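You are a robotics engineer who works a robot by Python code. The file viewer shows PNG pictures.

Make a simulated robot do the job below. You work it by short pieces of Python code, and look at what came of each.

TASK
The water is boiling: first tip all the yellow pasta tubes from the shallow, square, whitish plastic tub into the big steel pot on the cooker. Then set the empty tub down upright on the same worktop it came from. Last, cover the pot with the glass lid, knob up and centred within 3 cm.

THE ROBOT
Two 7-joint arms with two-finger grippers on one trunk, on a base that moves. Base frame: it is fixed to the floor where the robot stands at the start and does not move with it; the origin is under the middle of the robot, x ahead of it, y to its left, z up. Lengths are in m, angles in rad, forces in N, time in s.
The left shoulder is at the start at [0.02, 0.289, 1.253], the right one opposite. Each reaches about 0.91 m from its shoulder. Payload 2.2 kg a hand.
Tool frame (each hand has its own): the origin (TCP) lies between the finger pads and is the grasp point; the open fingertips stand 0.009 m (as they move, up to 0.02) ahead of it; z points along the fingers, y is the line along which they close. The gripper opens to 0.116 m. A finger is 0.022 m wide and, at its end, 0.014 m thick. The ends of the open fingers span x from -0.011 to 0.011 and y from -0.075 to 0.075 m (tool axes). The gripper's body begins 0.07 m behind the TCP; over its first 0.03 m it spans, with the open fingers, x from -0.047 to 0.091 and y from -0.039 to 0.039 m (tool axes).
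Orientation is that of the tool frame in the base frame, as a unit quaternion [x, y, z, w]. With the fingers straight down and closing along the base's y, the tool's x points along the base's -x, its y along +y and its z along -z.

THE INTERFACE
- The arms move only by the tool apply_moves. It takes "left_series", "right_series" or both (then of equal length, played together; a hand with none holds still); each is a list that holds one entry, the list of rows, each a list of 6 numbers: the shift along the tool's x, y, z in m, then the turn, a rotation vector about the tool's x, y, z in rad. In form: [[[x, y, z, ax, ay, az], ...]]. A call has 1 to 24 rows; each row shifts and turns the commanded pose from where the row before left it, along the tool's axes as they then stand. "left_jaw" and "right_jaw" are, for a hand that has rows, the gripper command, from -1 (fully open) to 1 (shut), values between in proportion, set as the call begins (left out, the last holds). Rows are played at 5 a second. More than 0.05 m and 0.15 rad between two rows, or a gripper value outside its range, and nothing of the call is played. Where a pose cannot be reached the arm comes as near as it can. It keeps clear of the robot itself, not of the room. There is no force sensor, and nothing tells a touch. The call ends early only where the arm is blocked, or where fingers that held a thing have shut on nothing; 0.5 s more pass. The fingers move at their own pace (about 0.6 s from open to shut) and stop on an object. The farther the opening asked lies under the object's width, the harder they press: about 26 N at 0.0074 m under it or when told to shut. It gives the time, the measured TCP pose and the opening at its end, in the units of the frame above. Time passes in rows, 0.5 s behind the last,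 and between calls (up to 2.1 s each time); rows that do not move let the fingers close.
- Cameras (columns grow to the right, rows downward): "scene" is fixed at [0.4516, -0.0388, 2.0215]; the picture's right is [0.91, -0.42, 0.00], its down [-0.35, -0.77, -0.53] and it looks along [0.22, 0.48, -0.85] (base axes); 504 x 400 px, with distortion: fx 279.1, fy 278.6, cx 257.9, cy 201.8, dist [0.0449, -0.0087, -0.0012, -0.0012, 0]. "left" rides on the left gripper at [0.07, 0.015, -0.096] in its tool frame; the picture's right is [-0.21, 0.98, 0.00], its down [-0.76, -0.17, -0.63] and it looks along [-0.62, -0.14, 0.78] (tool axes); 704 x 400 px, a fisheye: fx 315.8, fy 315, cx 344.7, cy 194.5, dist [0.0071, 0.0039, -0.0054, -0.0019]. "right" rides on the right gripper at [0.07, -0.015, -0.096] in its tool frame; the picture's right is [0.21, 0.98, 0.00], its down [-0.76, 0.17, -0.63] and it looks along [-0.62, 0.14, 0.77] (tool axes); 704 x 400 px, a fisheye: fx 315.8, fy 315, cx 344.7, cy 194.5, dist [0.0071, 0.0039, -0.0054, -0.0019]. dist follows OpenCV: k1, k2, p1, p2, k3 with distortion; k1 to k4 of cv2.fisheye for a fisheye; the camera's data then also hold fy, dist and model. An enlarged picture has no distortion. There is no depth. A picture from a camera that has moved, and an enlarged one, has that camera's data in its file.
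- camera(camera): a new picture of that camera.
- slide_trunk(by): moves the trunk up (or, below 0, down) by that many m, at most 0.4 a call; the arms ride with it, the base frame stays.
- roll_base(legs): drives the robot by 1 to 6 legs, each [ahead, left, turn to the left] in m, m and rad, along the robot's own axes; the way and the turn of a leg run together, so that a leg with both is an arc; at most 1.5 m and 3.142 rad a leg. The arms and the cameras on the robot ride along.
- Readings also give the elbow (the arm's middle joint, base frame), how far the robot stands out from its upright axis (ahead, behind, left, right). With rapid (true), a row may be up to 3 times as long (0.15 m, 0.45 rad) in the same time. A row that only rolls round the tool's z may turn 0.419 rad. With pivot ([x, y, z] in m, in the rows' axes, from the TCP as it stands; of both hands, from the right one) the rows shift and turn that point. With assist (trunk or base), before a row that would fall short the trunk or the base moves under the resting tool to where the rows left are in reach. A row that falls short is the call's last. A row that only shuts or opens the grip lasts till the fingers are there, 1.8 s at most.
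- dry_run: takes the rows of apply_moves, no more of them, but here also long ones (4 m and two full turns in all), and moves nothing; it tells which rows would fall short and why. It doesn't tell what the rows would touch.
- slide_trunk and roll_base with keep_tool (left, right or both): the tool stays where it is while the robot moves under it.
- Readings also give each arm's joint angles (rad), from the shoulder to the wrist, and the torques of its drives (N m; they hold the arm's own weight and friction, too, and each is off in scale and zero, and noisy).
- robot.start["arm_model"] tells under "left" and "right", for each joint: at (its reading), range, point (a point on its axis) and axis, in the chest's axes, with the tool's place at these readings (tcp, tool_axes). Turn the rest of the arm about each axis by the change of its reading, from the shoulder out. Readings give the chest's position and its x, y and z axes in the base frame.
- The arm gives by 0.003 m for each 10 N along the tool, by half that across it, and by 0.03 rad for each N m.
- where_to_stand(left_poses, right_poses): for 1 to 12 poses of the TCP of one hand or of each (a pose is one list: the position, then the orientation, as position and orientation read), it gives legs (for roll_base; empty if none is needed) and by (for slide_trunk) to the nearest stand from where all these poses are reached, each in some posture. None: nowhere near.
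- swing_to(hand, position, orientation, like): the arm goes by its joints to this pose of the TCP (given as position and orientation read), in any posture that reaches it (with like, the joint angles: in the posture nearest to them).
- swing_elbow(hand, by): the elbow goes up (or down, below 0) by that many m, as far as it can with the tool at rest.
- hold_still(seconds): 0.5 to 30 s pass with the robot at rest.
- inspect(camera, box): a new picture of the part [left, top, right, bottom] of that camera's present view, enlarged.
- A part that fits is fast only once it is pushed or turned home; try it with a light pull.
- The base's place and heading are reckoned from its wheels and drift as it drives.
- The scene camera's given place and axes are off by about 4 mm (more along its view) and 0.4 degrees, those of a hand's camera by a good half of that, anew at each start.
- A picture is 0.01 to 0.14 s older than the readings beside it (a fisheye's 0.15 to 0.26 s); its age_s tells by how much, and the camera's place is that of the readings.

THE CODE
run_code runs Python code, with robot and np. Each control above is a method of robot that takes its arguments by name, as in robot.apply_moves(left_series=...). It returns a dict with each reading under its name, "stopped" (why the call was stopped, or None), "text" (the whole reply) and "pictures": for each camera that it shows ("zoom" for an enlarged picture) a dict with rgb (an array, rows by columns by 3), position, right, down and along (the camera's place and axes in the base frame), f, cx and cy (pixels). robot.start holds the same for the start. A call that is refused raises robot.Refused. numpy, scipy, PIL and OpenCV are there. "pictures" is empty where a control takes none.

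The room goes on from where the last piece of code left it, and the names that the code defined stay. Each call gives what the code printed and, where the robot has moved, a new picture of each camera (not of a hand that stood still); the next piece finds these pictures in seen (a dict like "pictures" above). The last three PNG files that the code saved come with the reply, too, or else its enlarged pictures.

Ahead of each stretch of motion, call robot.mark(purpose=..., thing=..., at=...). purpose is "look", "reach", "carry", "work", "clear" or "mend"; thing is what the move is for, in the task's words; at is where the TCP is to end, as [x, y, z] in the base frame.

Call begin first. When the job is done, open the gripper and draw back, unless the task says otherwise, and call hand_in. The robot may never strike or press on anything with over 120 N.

Request:
begin()

```text
The code runs in /workdir/runs/start0.
time: 0.0
left_position: [0.4671, 0.4757, 1.2131]
left_orientation: [-0.001, 1.0, -0.001, 0.0]
left_width: 0.1145
left_joint angles: [2.712, 0.066, -0.454, 1.7, 0.148, -1.028, -0.518]
left_joint torques: [14.63, -6.1, -1.48, -7.86, 0.17, 0.06, 0.07]
left_elbow: [0.1975, 0.3277, 1.571]
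right_position: [0.4001, 0.0299, 1.2349]
right_orientation: [0.0, 1.0, -0.001, -0.001]
right_width: 0.1142
right_joint angles: [2.724, -0.169, 0.766, 1.628, -0.192, -1.101, 0.853]
right_joint torques: [13.64, 8.0, 1.32, -7.98, 0.08, -0.02, -0.06]
right_elbow: [0.1864, -0.2068, 1.5702]
trunk travel left (down, up): [-0.396, 0.094]
robot x, y, heading: [0.0008, -0.0018, 0.002]
stands out: [0.524, 0.274, 0.552, 0.352]
chest position: [0.0053, 0.0029, 1.2521]
chest axes: [[1.0, 0.0, -0.0035], [0.0, 1.0, -0.0024], [0.0035, 0.0024, 1.0]]
at 0 s; pictures: scene, right, left
```

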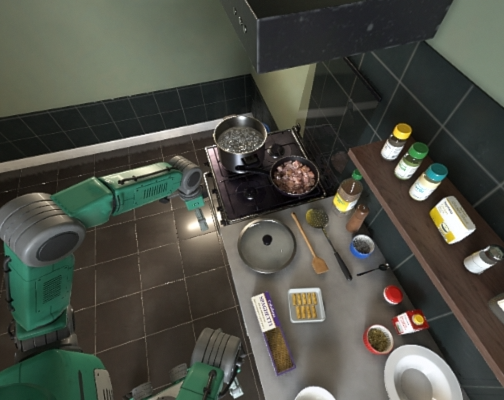

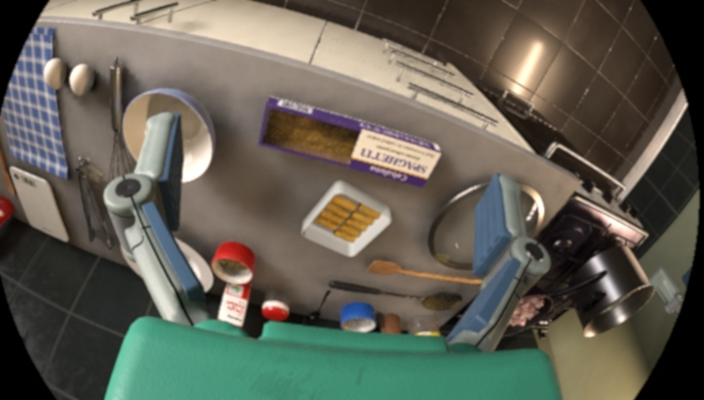

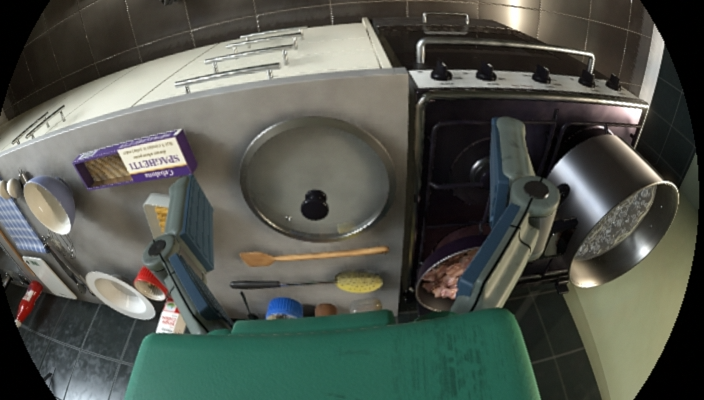

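```python
print(robot.start.keys())
print(robot.start['text'])
print(robot.start['arm_model'])
for k,p in robot.start['pictures'].items():
    print(k,{a:b for a,b in p.items() if a!='rgb'})
r=robot.inspect(camera='scene',box=[190,90,350,230]); zs1=r['pictures']['zoom']
print({a:b for a,b in zs1.items() if a!='rgb'},zs1['rgb'].shape)
r=robot.inspect(camera='scene',box=[225,205,355,335]); zs2=r['pictures']['zoom']
r=robot.inspect(camera='right',box=[280,160,410,270]); zr1=r['pictures']['zoom']
```

```text
dict_keys(['stopped', 'text', 'time', 'left_position', 'left_orientation', 'left_width', 'left_joint angles', 'left_joint torques', 'left_elbow', 'right_position', 'right_orientation', 'right_width', 'right_joint angles', 'right_joint torques', 'right_elbow', 'trunk travel left (down, up)', 'robot x, y, heading', 'stands out', 'chest position', 'chest axes', 'pictures', 'arm_model'])
time: 0.0
left_position: [0.4671, 0.4757, 1.2131]
left_orientation: [-0.001, 1.0, -0.001, 0.0]
left_width: 0.1145
left_joint angles: [2.712, 0.066, -0.454, 1.7, 0.148, -1.028, -0.518]
left_joint torques: [14.63, -6.1, -1.48, -7.86, 0.17, 0.06, 0.07]
left_elbow: [0.1975, 0.3277, 1.571]
right_position: [0.4001, 0.0299, 1.2349]
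right_orientation: [0.0, 1.0, -0.001, -0.001]
right_width: 0.1142
right_joint angles: [2.724, -0.169, 0.766, 1.628, -0.192, -1.101, 0.853]
right_joint torques: [13.64, 8.0, 1.32, -7.98, 0.08, -0.02, -0.06]
right_elbow: [0.1864, -0.2068, 1.5702]
trunk travel left (down, up): [-0.396, 0.094]
robot x, y, heading: [0.0008, -0.0018, 0.002]
stands out: [0.524, 0.274, 0.552, 0.352]
chest position: [0.0053, 0.0029, 1.2521]
chest axes: [[1.0, 0.0, -0.0035], [0.0, 1.0, -0.0024], [0.0035, 0.0024, 1.0]]
{'left': {'at': [2.71259, 0.06702, -0.45309, 1.6996, 0.14923, -1.02817, -0.51766], 'range': [[-1.15192, 2.96706], [-0.40143, 2.56563], [-2.56563, 2.56563], [0.03491, 2.51327], [-2.86234, 2.86234], [-2.00713, 2.00713], [-3.00197, 3.00197]], 'point': [[0.0156, 0.2126, 0.0016], [0.0156, 0.2856, 0.0018], [0.0606, 0.2927, 0.101], [0.1908, 0.3229, 0.3202], [0.2872, 0.3724, 0.2919], [0.4579, 0.4697, 0.1753], [0.4582, 0.4699, 0.1203]], 'axis': [[0.0, -1.0, -0.0024], [-0.9108, -0.001, 0.4129], [-0.4119, -0.0648, -0.9089], [-0.4235, 0.8968, 0.128], [-0.7472, -0.4257, 0.5103], [0.4949, -0.8689, -0.0002], [-0.0061, -0.0037, 1.0]], 'slides': [False, False, False, False, False, False, False], 'tcp': [0.4592, 0.4704, -0.0323], 'tool_axes': [[-1.0, -0.0002, -0.0061], [-0.0002, 1.0, 0.0037], [0.0061, 0.0037, -1.0]]}, 'right': {'at': [2.72411, -0.17017, 0.76585, 1.62822, -0.19234, -1.10078, 0.85329], 'range': [[-1.15192, 2.96706], [-0.40143, 2.56563], [-2.56563, 2.56563], [0.03491, 2.51327], [-2.86234, 2.86234], [-2.00713, 2.00713], [-3.00197, 3.00197]], 'point': [[0.0157, -0.2186, 0.0006], [0.0157, -0.2916, 0.0004], [0.059, -0.2733, 0.099], [0.1791, -0.2093, 0.3166], [0.2559, -0.1305, 0.296], [0.3905, 0.0234, 0.1939], [0.3908, 0.0236, 0.1389]], 'axis': [[0.0, -1.0, -0.0024], [0.9155, 0.001, -0.4023],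 [0.3965, 0.1672, 0.9027], [-0.6837, 0.7099, 0.1689], [0.5888, 0.6734, -0.4471], [0.7535, -0.6575, 0.0021], [0.0059, 0.0035, -1.0]], 'slides': [False, False, False, False, False, False, False], 'tcp': [0.3917, 0.0241, -0.0138], 'tool_axes': [[-1.0, 0.0, -0.0059], [-0.0001, 1.0, 0.0035], [0.0059, 0.0035, -1.0]]}}
scene {'position': array([ 0.4516, -0.0388,  2.0215]), 'right': array([ 0.9091, -0.4165,  0.    ]), 'down': array([-0.3527, -0.7699, -0.5319]), 'along': array([ 0.2215,  0.4836, -0.8468]), 'f': 279.1, 'cx': 257.9, 'cy': 201.8, 'fy': 278.6, 'dist': array([ 0.0449, -0.0087, -0.0012, -0.0012,  0.    ]), 'model': 'radial', 'age_s': 0.104}
right {'position': array([0.3304, 0.0155, 1.3299]), 'right': array([-2.148e-01,  9.766e-01,  1.000e-04]), 'down': array([0.7576, 0.1665, 0.6312]), 'along': array([ 0.6164,  0.1358, -0.7757]), 'f': 315.8, 'cx': 344.7, 'cy': 194.5, 'fy': 315.0, 'dist': array([ 0.0071,  0.0039, -0.0054, -0.0019]), 'model': 'fisheye', 'age_s': 0.245}
left {'position': array([0.3987, 0.4911, 1.3059]), 'right': array([ 0.2131,  0.977 , -0.0016]), 'down': array([ 0.7578, -0.1643,  0.6314]), 'along': array([ 0.6167, -0.1358, -0.7754]), 'f': 315.8, 'cx': 344.7, 'cy': 194.5, 'fy': 315.0, 'dist': array([ 0.0071,  0.0039, -0.0054, -0.0019]), 'model': 'fisheye', 'age_s': 0.185}
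{'position': array([ 0.4516, -0.0388,  2.0215]), 'right': array([ 0.9091, -0.4165,  0.    ]), 'down': array([-0.3527, -0.7699, -0.5319]), 'along': array([ 0.2215,  0.4836, -0.8468]), 'f': 792.0, 'cx': 217.7, 'cy': 315.2, 'age_s': 0.104} (396, 504, 3)
at 0 s; pictures: 002_zoom.png, 003_zoom.png, 004_zoom.png
```

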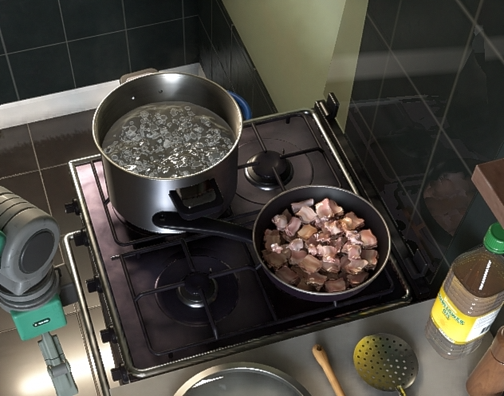

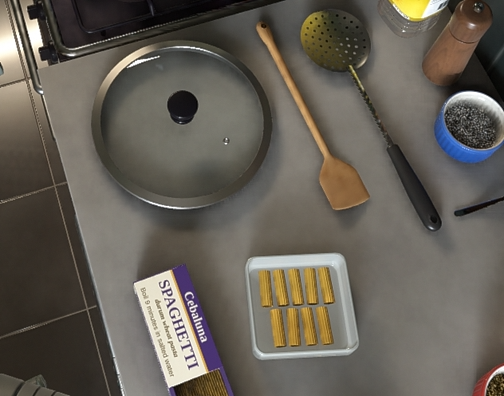

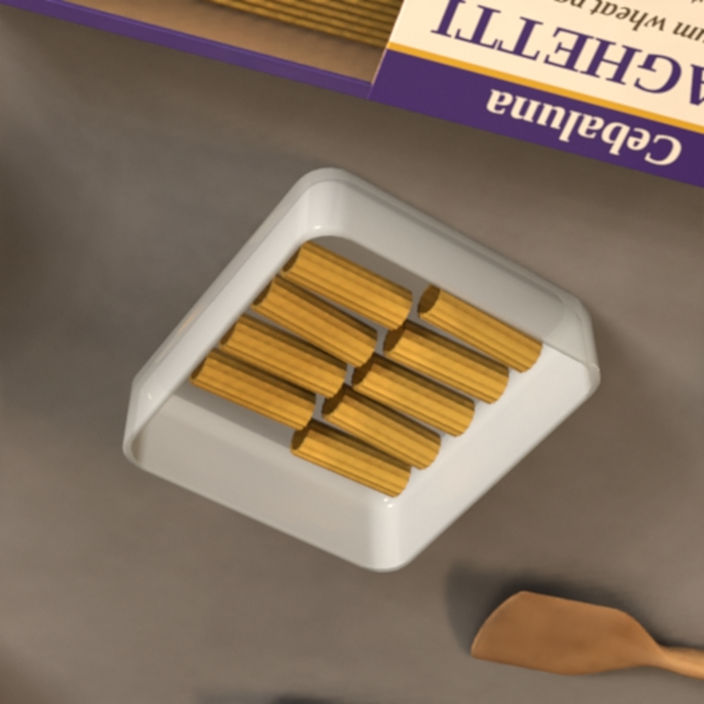

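```python
import cv2
from PIL import Image, ImageDraw
from scipy.spatial.transform import Rotation as Rot
from scipy.optimize import least_squares
def ray(p,u,v):
    f=p['f']; fy=p.get('fy',f)
    K=np.array([[f,0,p['cx']],[0,fy,p['cy']],[0,0,1.]])
    pt=np.array([[[u,v]]],float)
    m=p.get('model')
    if m=='fisheye': x,y=cv2.fisheye.undistortPoints(pt,K,np.array(p['dist'],float))[0,0]
    elif m=='radial': x,y=cv2.undistortPoints(pt,K,np.array(p['dist'],float))[0,0]
    else: x,y=(u-p['cx'])/f,(v-p['cy'])/fy
    d=x*np.array(p['right'])+y*np.array(p['down'])+np.array(p['along'])
    return np.array(p['position'],float),d/np.linalg.norm(d)
def proj(p,P):
    P=np.atleast_2d(np.array(P,float))-np.array(p['position'])
    C=np.stack([P@p['right'],P@p['down'],P@p['along']],1)
    f=p['f']; fy=p.get('fy',f)
    K=np.array([[f,0,p['cx']],[0,fy,p['cy']],[0,0,1.]])
    m=p.get('model')
    if m=='fisheye':
        r=np.hypot(C[:,0],C[:,1]); th=np.arctan2(r,C[:,2]); k=p['dist']
        td=th*(1+k[0]*th**2+k[1]*th**4+k[2]*th**6+k[3]*th**8)
        return np.stack([f*td*C[:,0]/r+p['cx'],fy*td*C[:,1]/r+p['cy']],1)
    if m=='radial': return cv2.projectPoints(C,np.zeros(3),np.zeros(3),K,np.array(p['dist'],float))[0][:,0]
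    return np.stack([f*C[:,0]/C[:,2]+p['cx'],fy*C[:,1]/C[:,2]+p['cy']],1)
def onz(p,u,v,z):
    o,d=ray(p,u,v); return o+d*(z-o[2])/d[2]
def tri(obs):
    A=np.zeros((3,3));b=np.zeros(3);rs=[]
    for p,u,v in obs:
        o,d=ray(p,u,v);M=np.eye(3)-np.outer(d,d);A+=M;b+=M@o;rs.append((o,M))
    X=np.linalg.solve(A,b)
    return X,[round(float(np.linalg.norm(M@(X-o))),4) for o,M in rs]
def Z(cam,box):
    return robot.inspect(camera=cam,box=box)['pictures']['zoom']
np.set_printoptions(precision=4,suppress=True)
S0=robot.start['pictures']
zs3=Z('scene',[270,276,346,336])
zl1=Z('left',[225,100,415,255])
zl2=Z('left',[520,110,704,300])
```

```text
at 0 s; pictures: 005_zoom.png, 006_zoom.png, 007_zoom.png
```

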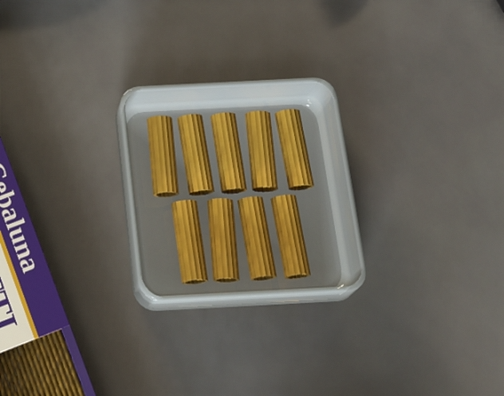

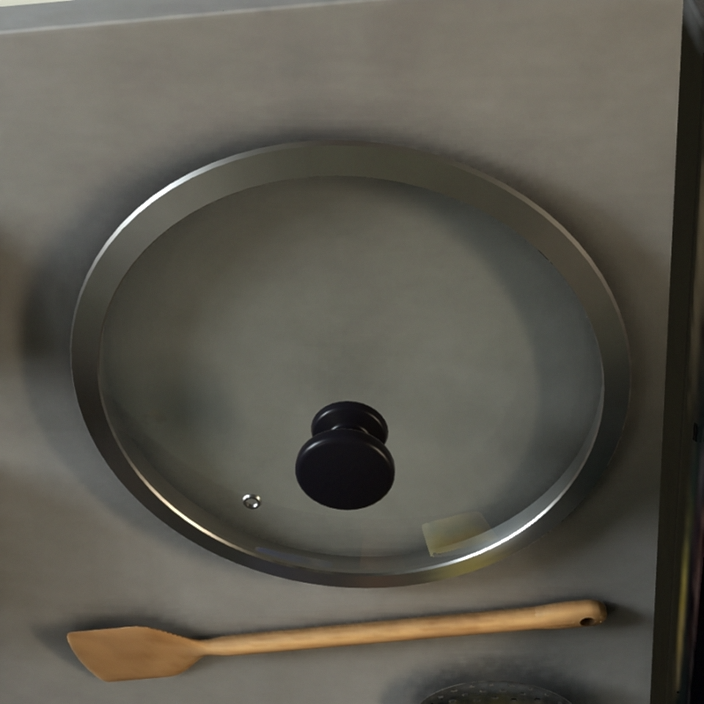

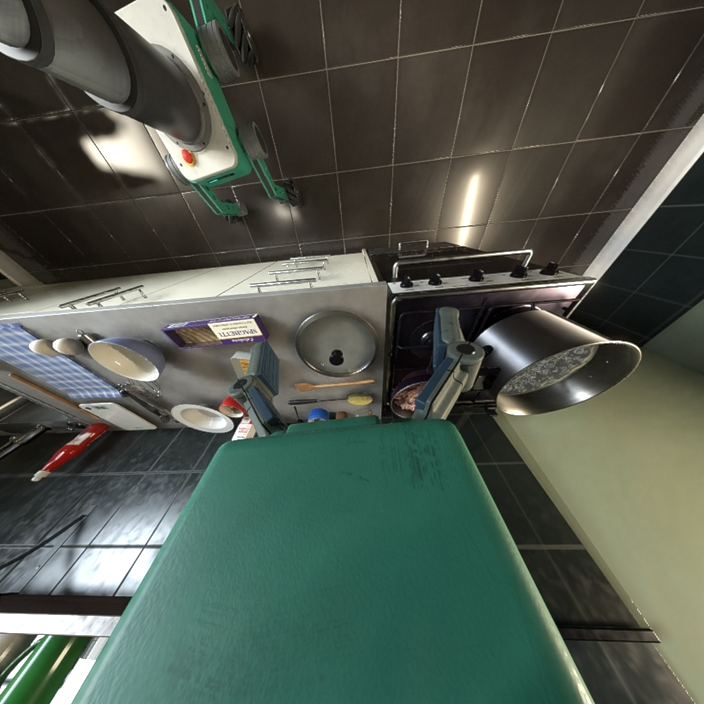

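```python
for a,b in [((330,168),(143,305)),((600,372),(122,92)),((385,570),(330,81)),((124,455),(362,290))]:
    print(tri([(zr1,*a),(zs3,*b)]))
print('knob top',tri([(zl1,345,472),(zs2,182,104)]))
print('vent',tri([(zl1,251,501),(zs2,226,141)]))
print('spat hole',tri([(zl1,587,621),(zs2,263,26)]))
print('spat corner',tri([(zl1,68,635),(zs2,333,209),(zr1,523,592)]))
print('spat corner',tri([(zl1,104,680),(zs2,369,198),(zr1,472,652)]))
zs4=Z('scene',[200,105,280,180])
zl2=Z('left',[545,125,682,292])
zs5=Z('scene',[228,212,308,282])
```

```text
(array([0.6362, 0.072 , 0.9114]), [0.0043, 0.0043])
(array([0.6733, 0.1712, 0.9447]), [0.0018, 0.0018])
(array([0.7856, 0.127 , 0.9426]), [0.0014, 0.0014])
(array([0.7421, 0.0252, 0.9462]), [0.0035, 0.0035])
knob top (array([0.6865, 0.3834, 0.9676]), [0.0004, 0.0004])
vent (array([0.7252, 0.3237, 0.9317]), [0.0005, 0.0005])
spat hole (array([0.8609, 0.4662, 0.9183]), [0.0004, 0.0004])
spat corner (array([0.8121, 0.1874, 0.9195]), [0.0011, 0.0029, 0.0027])
spat corner (array([0.8666, 0.1823, 0.9085]), [0.0014, 0.0027, 0.0029])
at 0 s; pictures: 008_zoom.png, 009_zoom.png, 010_zoom.png
```

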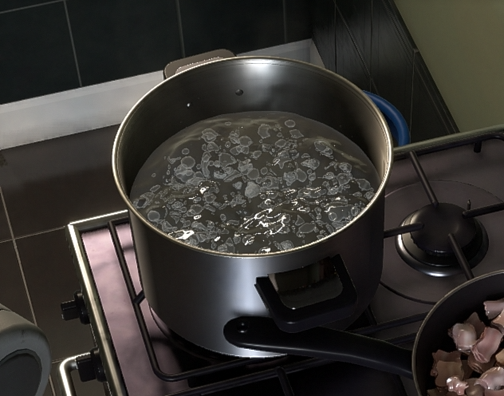

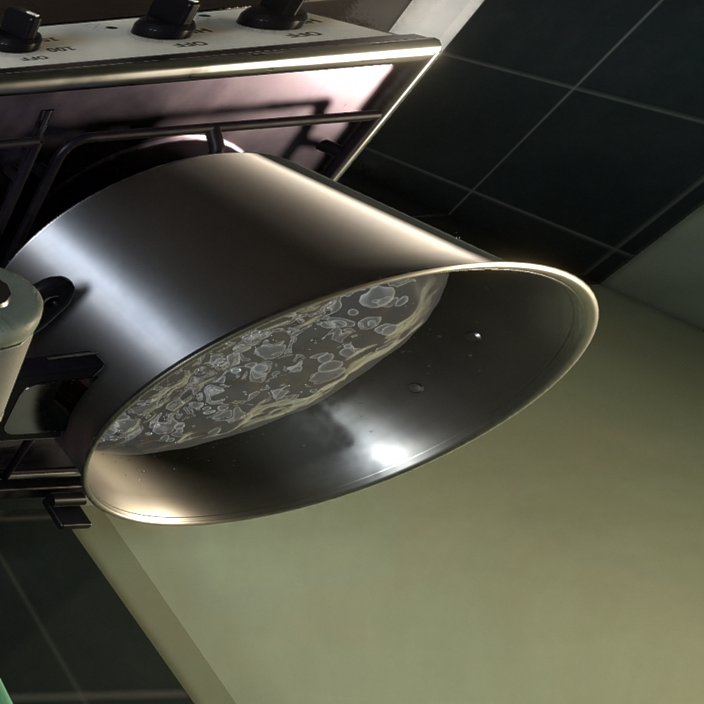

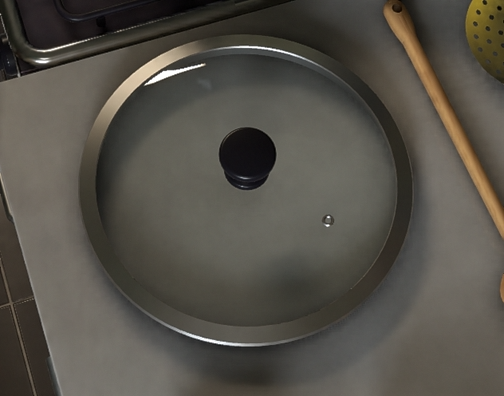

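```python
def fitcircle(obs,x0):
    def res(x):
        r=[]
        t=np.linspace(0,2*np.pi,1440)
        P=np.stack([x[0]+x[3]*np.cos(t),x[1]+x[3]*np.sin(t),x[2]+0*t],1)
        for p,pts in obs:
            uv=proj(p,P); a=uv[:-1]; d=uv[1:]-a
            for q in pts:
                s=np.clip(((np.array(q)-a)*d).sum(1)/(d*d).sum(1),0,1)
                e=np.array(q)-(a+s[:,None]*d); i=np.argmin((e*e).sum(1))
                r.append((d[i,0]*e[i,1]-d[i,1]*e[i,0])/np.linalg.norm(d[i]))
        return np.array(r)
    s=least_squares(res,x0,x_scale=0.01,diff_step=1e-4); return s.x,s.fun.round(1)
pot,rr=fitcircle([(zs4,[(112,160),(393,153),(250,57),(255,257),(165,80),(340,75),(150,227),(350,226),(200,250),(130,112)]),
   (zl2,[(599,310),(83,480),(160,525),(510,261),(300,303),(400,275),(200,350),(400,474),(500,424),(280,511),(570,365),(120,409)])],[0.7,0.9,1.1,0.125])
print(pot,rr)
lid,rr=fitcircle([(zs5,[(79,188),(414,190),(247,34),(247,346),(128,79),(366,79),(130,303),(363,301)]),
   (zl1,[(70,355),(632,380),(345,140),(360,588),(150,196),(540,205),(160,518),(540,526)])],[0.68,0.38,0.92,0.125])
print(lid,rr)
def overlay(p,curves,name,scale=1):
    im=Image.fromarray(p['rgb']).convert('RGB')
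    if scale!=1: im=im.resize((im.width*scale,im.height*scale),Image.LANCZOS)
    d=ImageDraw.Draw(im)
    cols=['red','lime','cyan','yellow','magenta']
    for i,c in enumerate(curves):
        for u,v in (proj(p,c)+0.5)*scale-0.5: d.ellipse([u-1,v-1,u+1,v+1],fill=cols[i%5])
    im.save(name); return im
def circ(x,n=60):
    t=np.linspace(0,2*np.pi,n,endpoint=False)
    return np.stack([x[0]+x[3]*np.cos(t),x[1]+x[3]*np.sin(t),x[2]+0*t],1)
overlay(zs4,[circ(pot)],'a.png',2);overlay(zl2,[circ(pot)],'b.png');overlay(zl1,[circ(lid)],'c.png')
print(tri([(zs4,239,92),(zl2,416,387)]),tri([(zs4,188,105),(zl2,476,336)]))
```

```text
[0.7861 0.8871 1.0648 0.1253] [ 4.1 -1.9  1.  -1.1  3.3  1.2  0.8 -2.8 -1.1  3.  -2.4  1.1  1.5 -1.7
  1.  -2.   1.7  0.5  1.2 -0.7 -1.7  1.5]
[0.6879 0.3825 0.9154 0.1256] [ 1.4  0.4  1.1  1.4  0.5  3.3  3.6 -1.4 -1.2  1.4 -2.4  2.9 -0.9  0.5
  0.4 -6.9]
(array([0.8151, 0.9977, 1.0321]), [0.0024, 0.0024]) (array([0.7636, 0.9983, 1.0347]), [0.0028, 0.0028])
at 0 s; pictures: a.png, b.png, c.png
```

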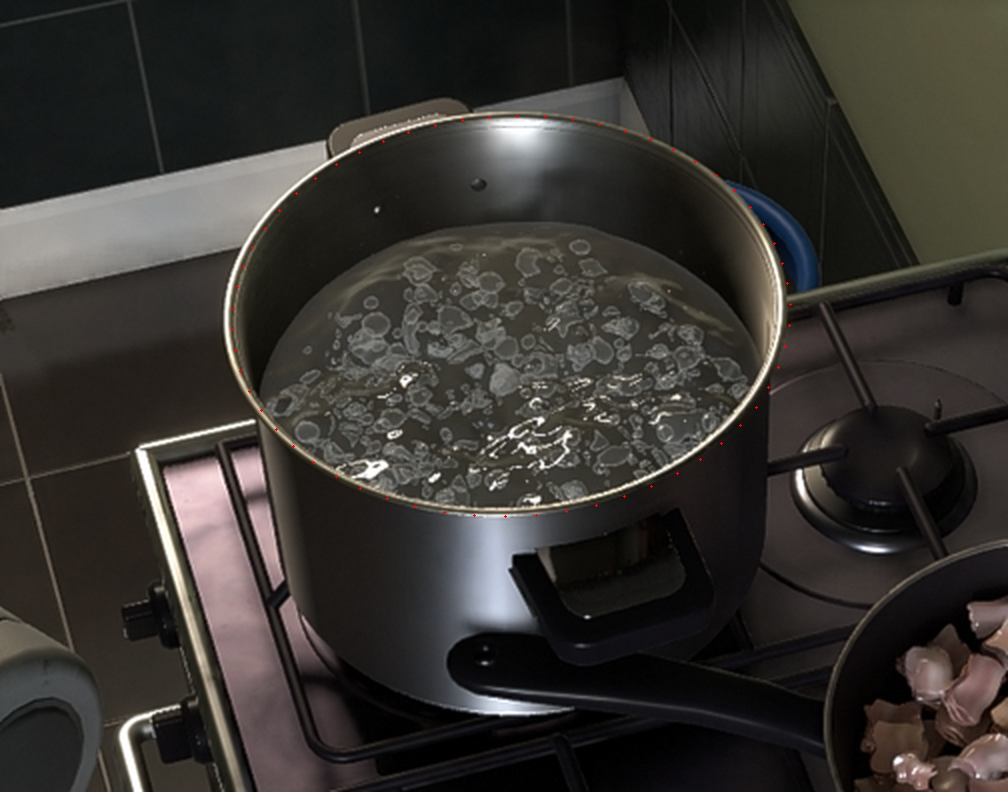

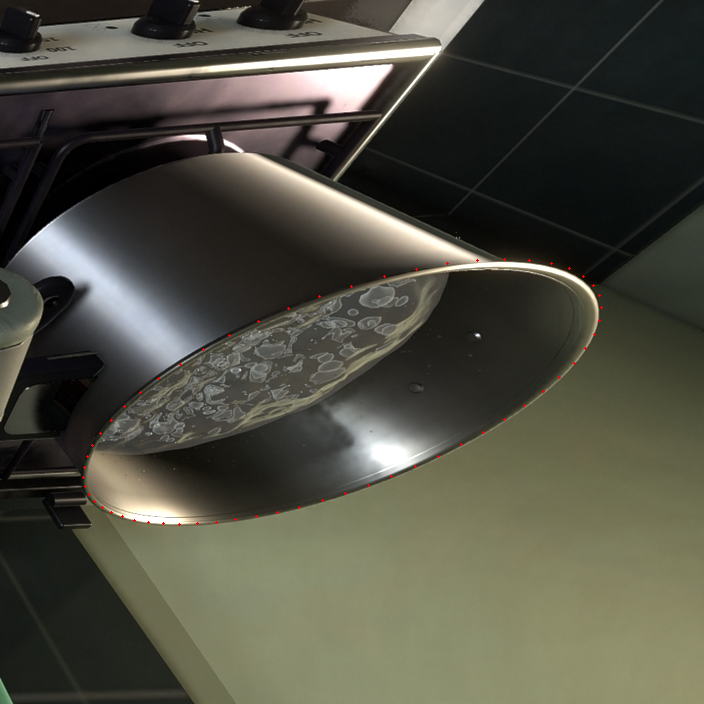

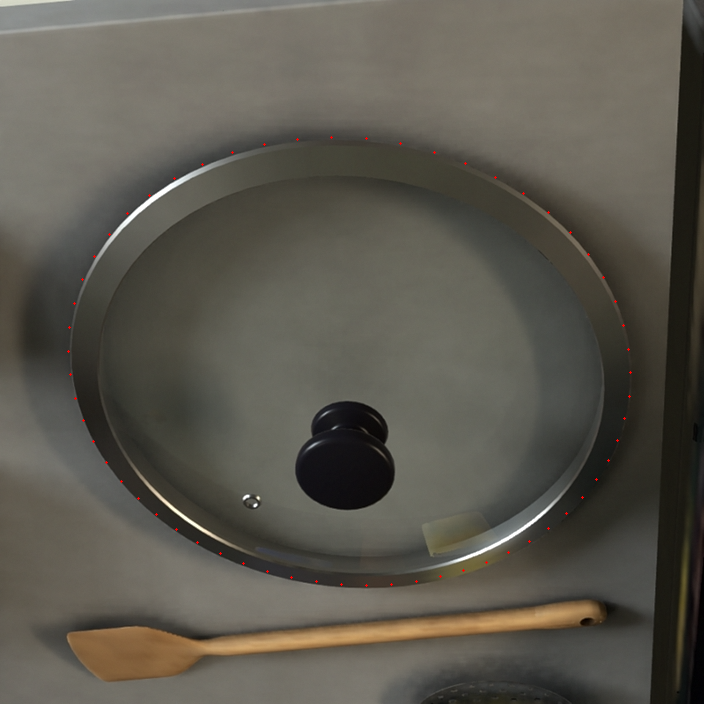

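```python
def rsq(cx,cy,z,h,rc,th,n=30,h2=None):
    if h2 is None: h2=h
    P=[]
    for k,(sx,sy) in enumerate([(1,1),(-1,1),(-1,-1),(1,-1)]):
        for a in np.linspace(k*np.pi/2,(k+1)*np.pi/2,n):
            P.append([sx*(h-rc)+rc*np.cos(a),sy*(h2-rc)+rc*np.sin(a)])
    P.append(P[0]);P=np.array(P)
    c,s=np.cos(th),np.sin(th)
    return np.stack([cx+c*P[:,0]-s*P[:,1],cy+s*P[:,0]+c*P[:,1],z+0*P[:,0]],1)
def dens(P,step=0.004):
    L=np.r_[0,np.cumsum(np.linalg.norm(np.diff(P,axis=0),axis=1))]
    t=np.arange(0,L[-1],step); return np.stack([np.interp(t,L,P[:,i]) for i in range(3)],1)
def cres(p,P,pts):
    uv=proj(p,P); a=uv[:-1]; d=uv[1:]-a; r=[]
    for q in pts:
        s=np.clip(((np.array(q)-a)*d).sum(1)/((d*d).sum(1)+1e-12),0,1)
        e=np.array(q)-(a+s[:,None]*d); i=np.argmin((e*e).sum(1))
        r.append((d[i,0]*e[i,1]-d[i,1]*e[i,0])/(np.linalg.norm(d[i])+1e-12))
    return r
ptr=[(330,167),(370,184),(450,228),(550,281),(599,366),(590,391),(500,475),(420,552),(383,571),(350,563),(250,521),(150,477),(123,450)]
ptr_rim=[(590,391),(500,475),(420,552),(383,571),(350,563),(250,521),(150,477),(123,450),(600,373)]
Image.fromarray(zr1['rgb']).resize((1408,1408),Image.LANCZOS).crop((200,280,1260,1200)).save('a.png')
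Image.fromarray(zs3['rgb']).crop((90,50,400,340)).resize((310*3,290*3),Image.LANCZOS).save('b.png')
Image.fromarray(S0['scene']['rgb']).resize((504*3,400*3),Image.LANCZOS).save('c.png')
```

```text
at 0 s; pictures: a.png, b.png, c.png
```

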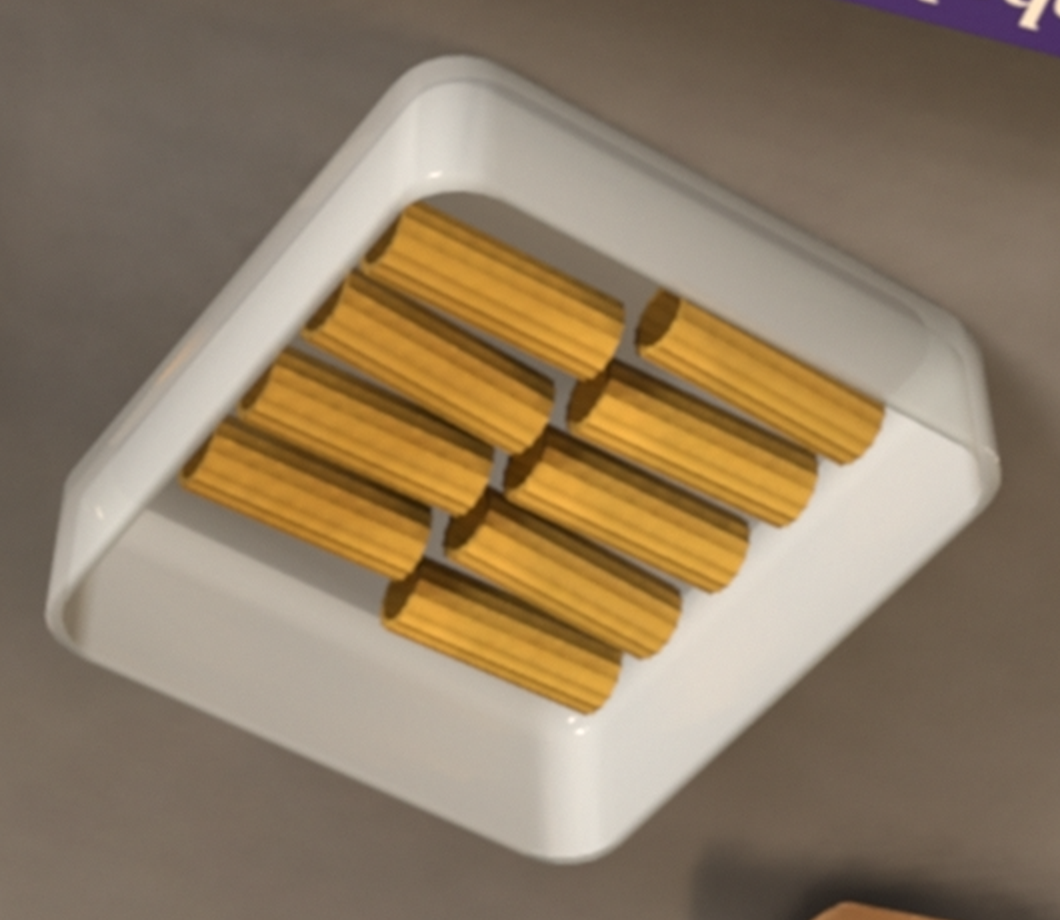

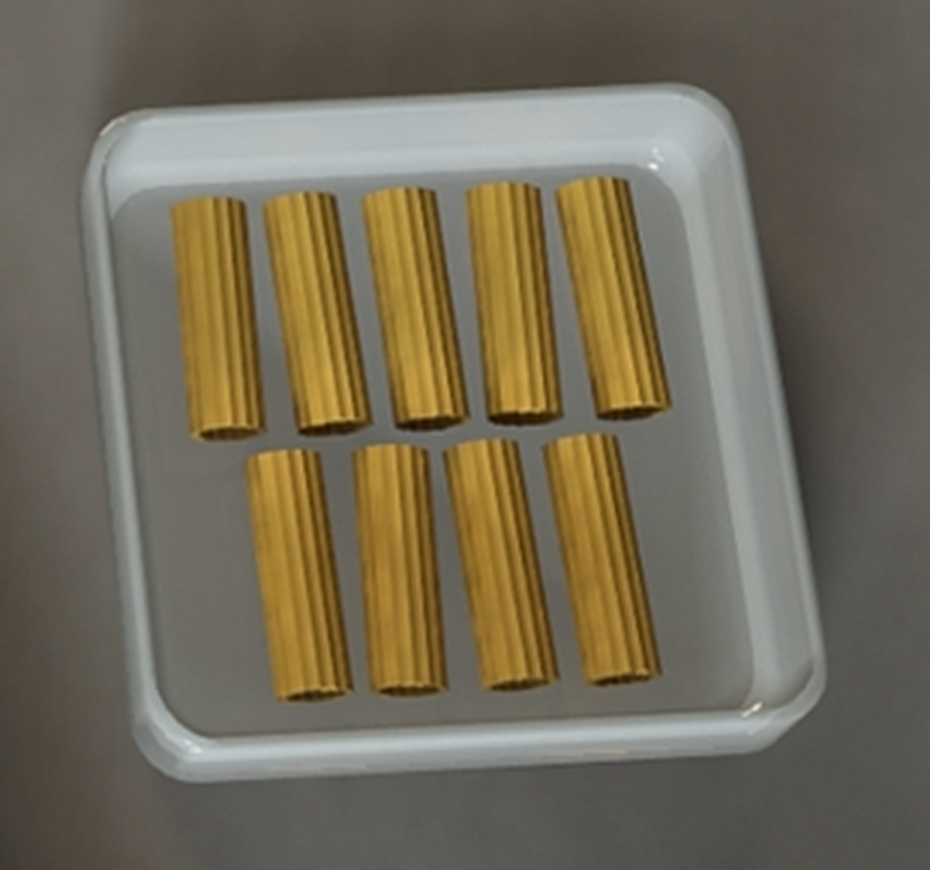

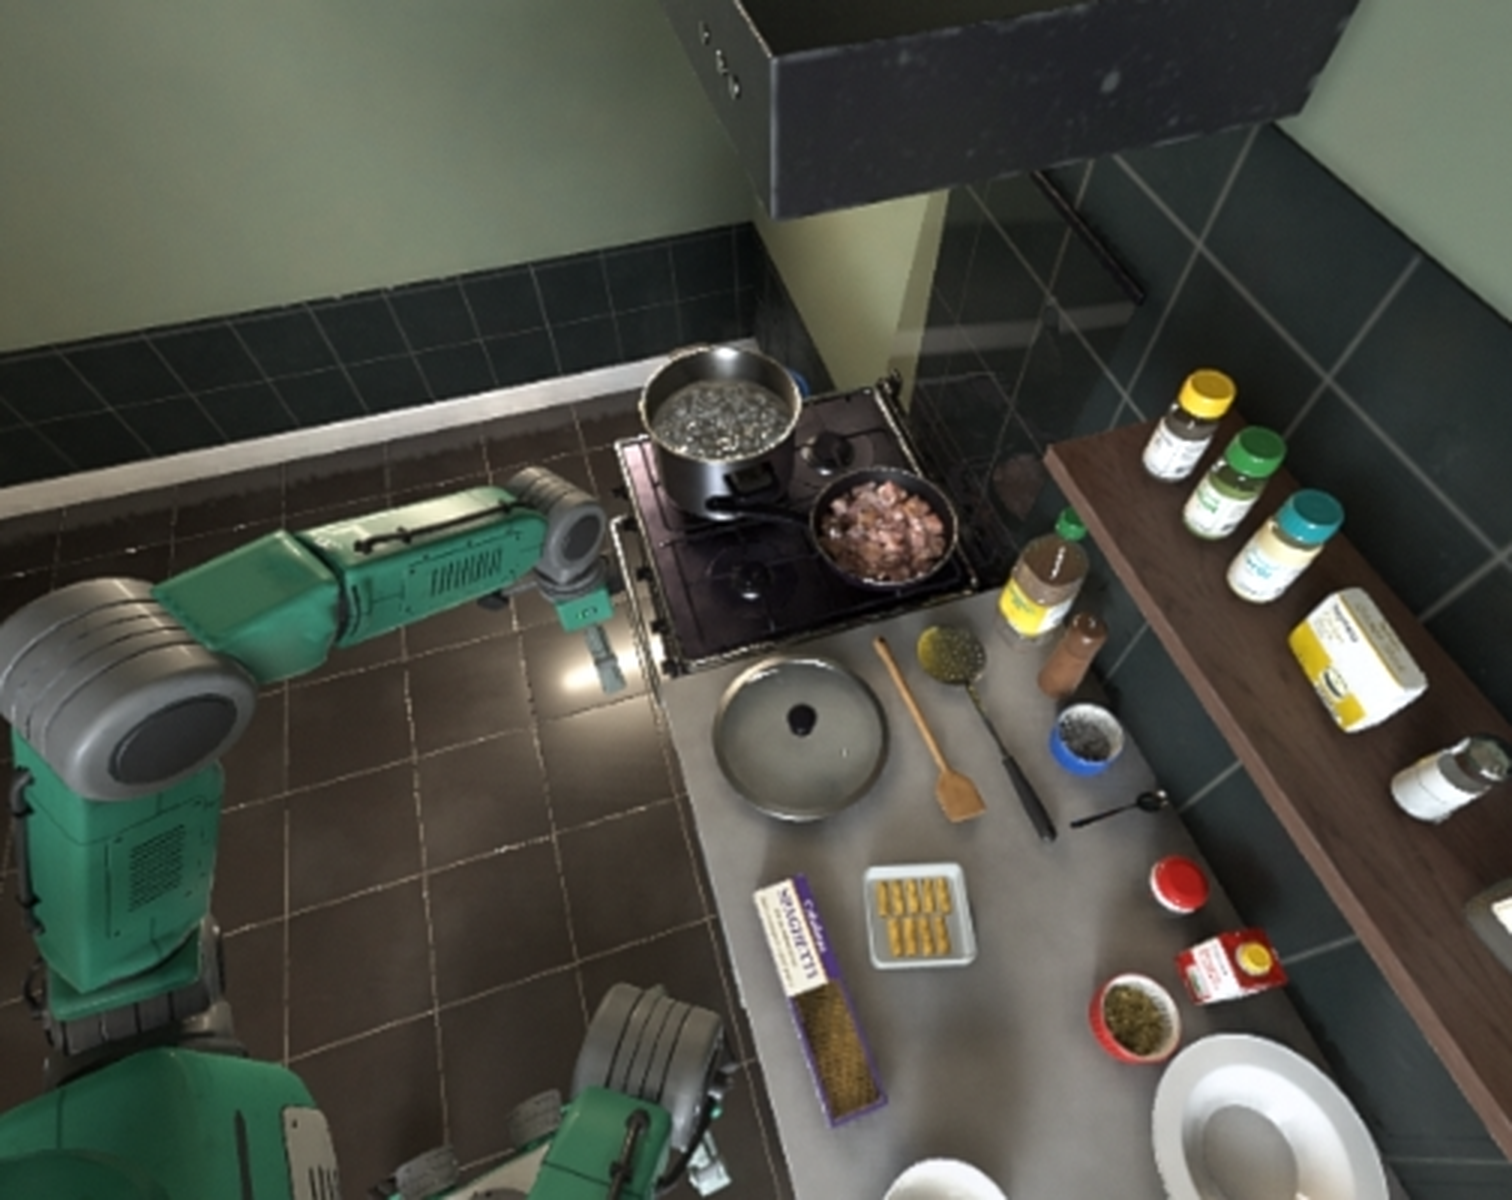

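```python
A=lambda L:[((u+200)/2-0.25,(v+280)/2-0.25) for u,v in L]
B=lambda L:[(u/3+90-0.33,v/3+50-0.33) for u,v in L]
ro=A([(1000,470),(975,515),(800,675),(620,845),(570,864),(510,852),(300,757),(80,655),(46,615)])
ri=A([(460,192),(600,252),(800,357),(300,335),(150,505)])
rb=A([(460,55),(600,122),(800,228),(950,310),(400,80),(250,255),(80,460)])
so=B([(400,97),(670,83),(735,120),(780,400),(825,670),(80,200),(110,500),(130,112)])
si=B([(450,725),(220,735),(700,712)])
sb=B([(200,781),(450,768),(750,752)])
def tubm(x):
    cx,cy,zt,zb,h,hb,rc,th,h2=x[:9]
    return rsq(cx,cy,zt,h,rc,th,h2=h2),rsq(cx,cy,zt,h-0.002,rc-0.002,th,h2=h2-0.002),rsq(cx,cy,zb,hb,rc,th,h2=hb+h2-h)
def res(x):
    o,i,b=tubm(x); off=np.array([x[9],x[10],0])
    return np.array(cres(zr1,o,ro)+cres(zr1,i,ri)+cres(zr1,b,rb)+cres(zs3,o+off,so)+cres(zs3,i+off,si)+cres(zs3,b+off,sb)+[x[9]/0.004,x[10]/0.004])
s=least_squares(res,[0.705,0.097,0.945,0.905,0.062,0.058,0.012,-0.38,0.062,0.001,0.001],x_scale=0.01)
print(s.x,s.fun.round(1)); tub=s.x
overlay(zr1,[dens(c) for c in tubm(tub)],'a.png',2)
print('tubes')
for a,b in [((657,318),(228,432)),((400,600),(636,412)),((385,245),(315,693)),((200,465),(623,679))]:
    print(tri([(zr1,*A([a])[0]),(zs3,*B([b])[0])]))
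print('counter edge',[onz(S0['scene'],u/3,v/3,0.905) for u,v in [(662,685),(735,985),(785,1190)]])
print('cooker',[onz(S0['scene'],u/3,v/3,0.905) for u,v in [(617,442),(670,672),(880,385),(975,585)]])
print('hood bottom corner', [onz(S0['scene'],775/3,220/3,z) for z in (1.5,1.55,1.6,1.65,1.7)],[onz(S0['scene'],1303/3,112/3,z) for z in (1.5,1.55,1.6,1.65,1.7)])
zr2=Z('right',[245,80,455,200]); zs6=Z('scene',[235,280,335,385])
Image.fromarray(zr2['rgb']).save('b.png');Image.fromarray(zs6['rgb']).save('c.png')
```

```text
[ 0.7121  0.1017  0.9419  0.9128  0.063   0.0639  0.0113 -0.3842  0.0572
 -0.0032 -0.0039] [ 1.1  0.1 -0.5  0.9 -0.8  0.2 -0.4 -2.   1.8 -2.6 -0.1  0.5 -0.8  0.5
 -0.5 -1.2  0.5  0.6 -0.5  1.1  0.7 -0.5 -0.   1.1 -0.1  1.1  1.1  1.
 -1.3 -0.1 -0.5 -0.4  0.1 -0.2 -0.5 -0.8 -1. ]
tubes
(array([0.6741, 0.1152, 0.9216]), [0.002, 0.002])
(array([0.7458, 0.0864, 0.9236]), [0.0024, 0.0024])
(array([0.6663, 0.068 , 0.924 ]), [0.0024, 0.0024])
(array([0.7189, 0.0465, 0.9256]), [0.0026, 0.0026])
counter edge [array([0.5348, 0.5407, 0.905 ]), array([0.4732, 0.121 , 0.905 ]), array([ 0.4437, -0.0865,  0.905 ])]
cooker [array([0.633 , 1.0292, 0.905 ]), array([0.5533, 0.5562, 0.905 ]), array([1.1291, 0.9606, 0.905 ]), array([1.0518, 0.4999, 0.905 ])]
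hood bottom corner [array([0.7831, 0.6813, 1.5   ]), array([0.7513, 0.6122, 1.55  ]), array([0.7196, 0.5432, 1.6   ]), array([0.6878, 0.4742, 1.65  ]), array([0.656 , 0.4051, 1.7   ])] [array([1.3991, 0.6051, 1.5   ]), array([1.3082, 0.5434, 1.55  ]), array([1.2174, 0.4816, 1.6   ]), array([1.1266, 0.4199, 1.65  ]), array([1.0357, 0.3582, 1.7   ])]
at 0 s; pictures: a.png, b.png, c.png
```

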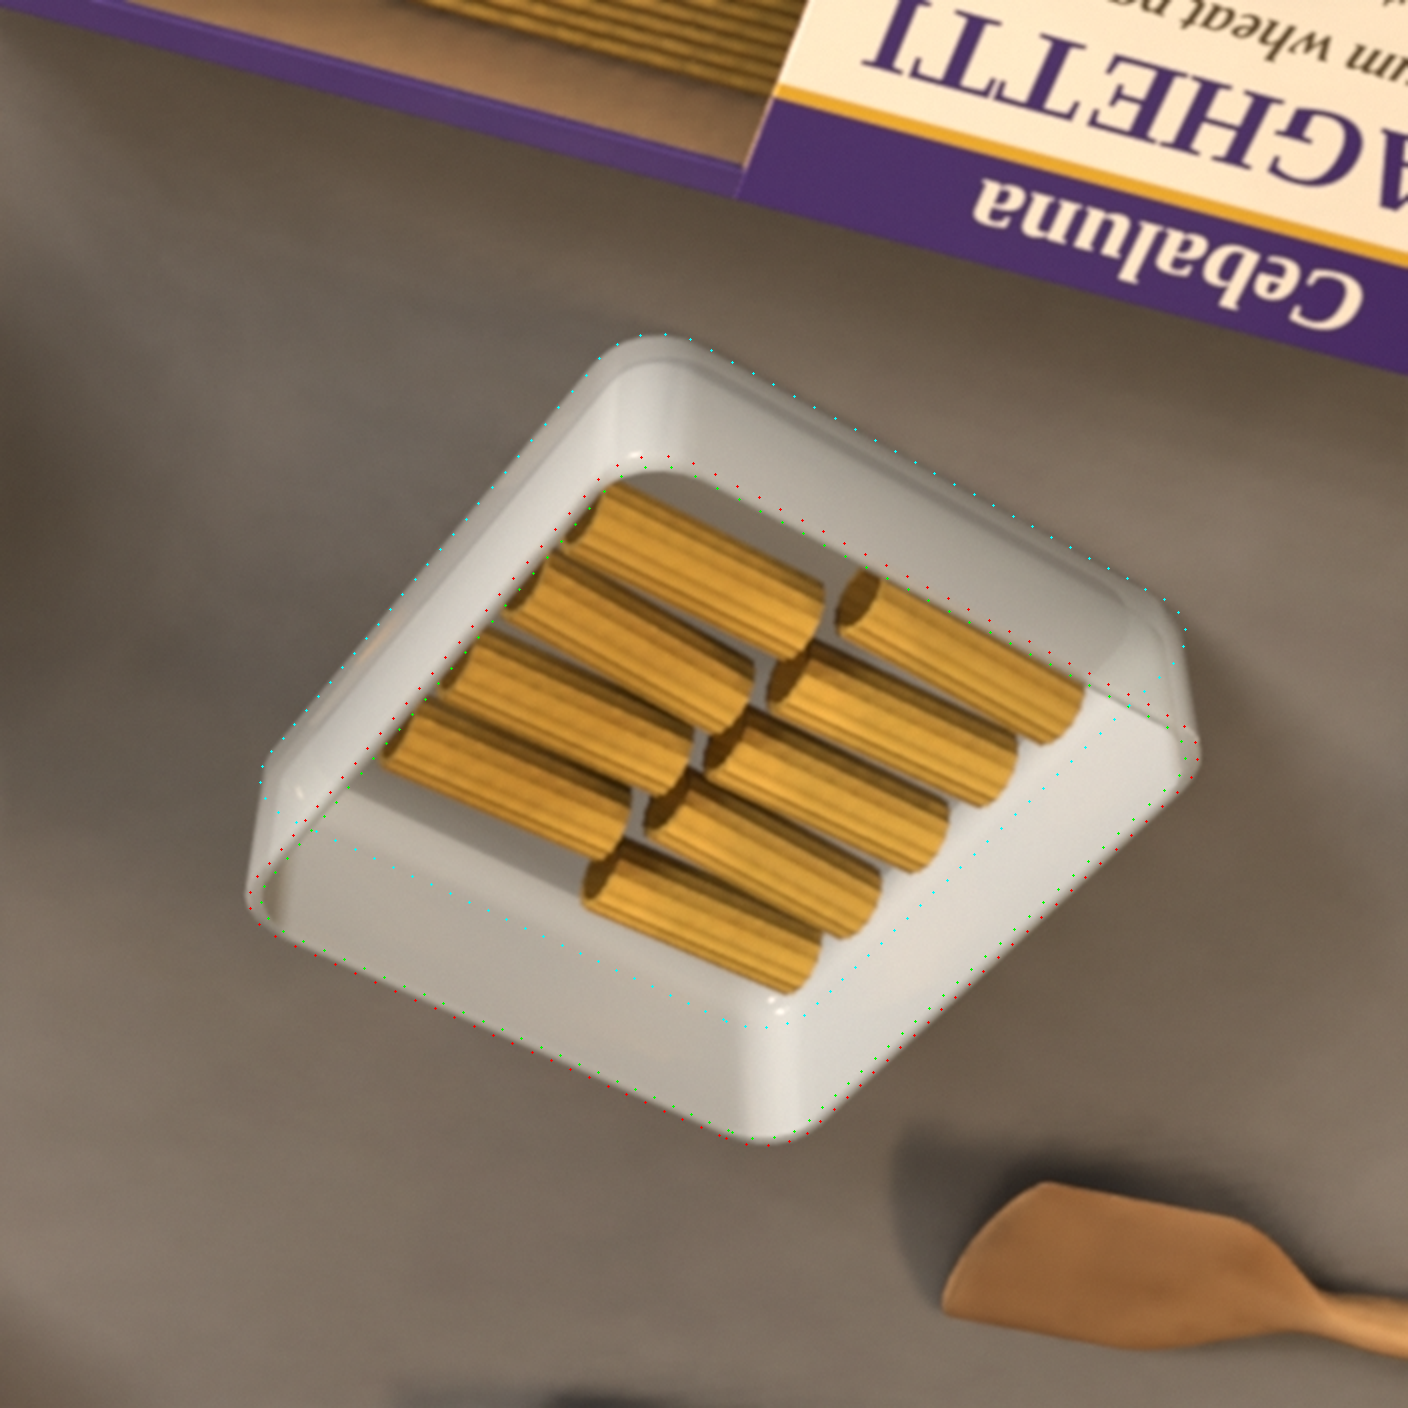

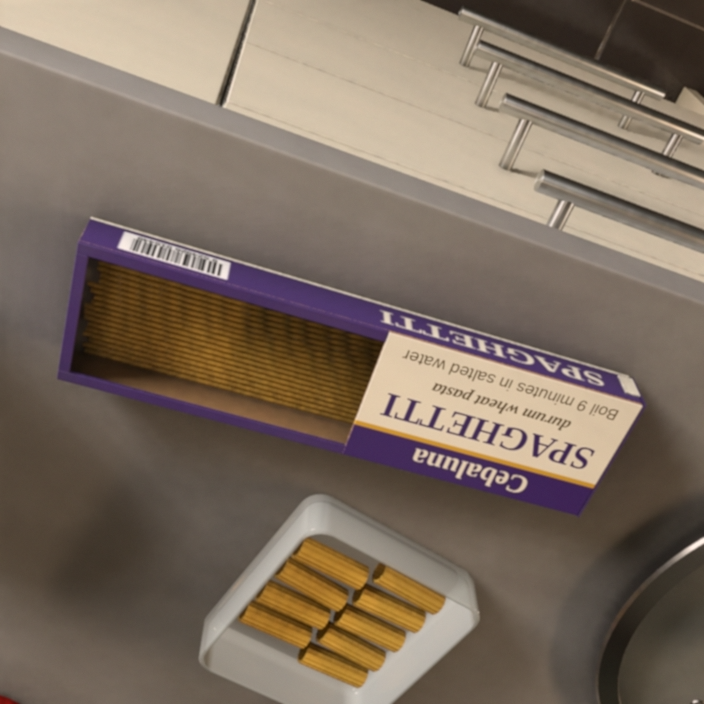

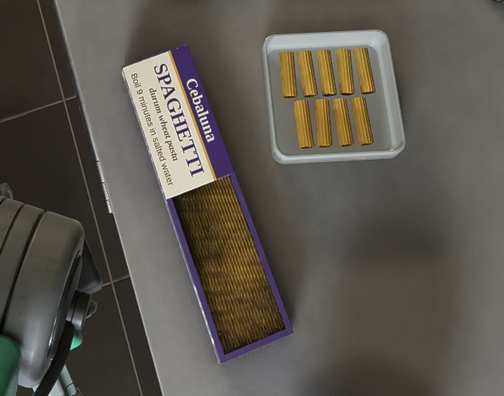

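```python
zw=Z('left',[520,110,704,300])
print({a:b for a,b in zw.items() if a!='rgb'})
Image.fromarray(zw['rgb']).crop((100,0,620,330)).resize((1560,990),Image.LANCZOS).save('a.png')
def ortho(p,c,ax,half,z,res=0.0005):
    n=int(2*half/res); g=(np.arange(n)-n/2)*res
    X,Y=np.meshgrid(g,-g); ex=np.array([np.cos(ax),np.sin(ax)]); ey=np.array([-ex[1],ex[0]])
    P=np.stack([c[0]+X*ex[0]+Y*ey[0],c[1]+X*ex[1]+Y*ey[1],z+0*X],-1).reshape(-1,3)
    uv=proj(p,P).reshape(n,n,2).astype(np.float32)
    return cv2.remap(p['rgb'],uv[...,0],uv[...,1],cv2.INTER_LINEAR)
c=np.array(tub[:2])+tub[9:11]; th=tub[7]; ex=np.array([np.cos(th),np.sin(th)]); ey=np.array([-ex[1],ex[0]])
for nm,q in [('row1 left top',(172,205)),('row1 left bot',(191,433)),('row2 left top',(247,458)),('row2 left bot',(277,695)),('row1 right',(670,408)),('row2 right top',(618,440)),('row2 right',(662,677))]:
    P=onz(zs3,*B([q])[0],0.922)[:2]-c; print(nm,round(P@ex,4),round(P@ey,4))
print('box',tri([(zr2,581,515),(zs6,188,45)]),tri([(zr2,642,403),(zs6,123,67)]),tri([(zr2,58,378),(zs6,292,330)]),tri([(zr2,344,453),(zs6,231,175)]))
zl3=Z('left',[340,0,560,130]); Image.fromarray(zl3['rgb']).save('b.png')
zs7=Z('scene',[180,140,260,240]); Image.fromarray(zs7['rgb']).resize((1008,792),Image.LANCZOS).save('c.png')
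```

```text
{'position': array([0.3987, 0.4911, 1.3059]), 'right': array([ 0.2131,  0.977 , -0.0016]), 'down': array([ 0.7578, -0.1643,  0.6314]), 'along': array([ 0.6167, -0.1358, -0.7754]), 'f': 164.1, 'cx': 351.9, 'cy': 351.9, 'age_s': 0.185}
row1 left top -0.0437 0.0436
row1 left bot -0.0448 0.0014
row2 left top -0.0347 -0.0036
row2 left bot -0.0341 -0.0455
row1 right 0.0464 0.0018
row2 right top 0.0357 -0.0035
row2 right 0.0374 -0.0456
box (array([0.6008, 0.1996, 0.9404]), [0.0042, 0.0042]) (array([0.5345, 0.2063, 0.9364]), [0.0026, 0.0026]) (array([ 0.58  , -0.0605,  0.9338]), [0.0008, 0.0008]) (array([0.5866, 0.0746, 0.943 ]), [0.0029, 0.0029])
at 0 s; pictures: a.png, b.png, c.png
```

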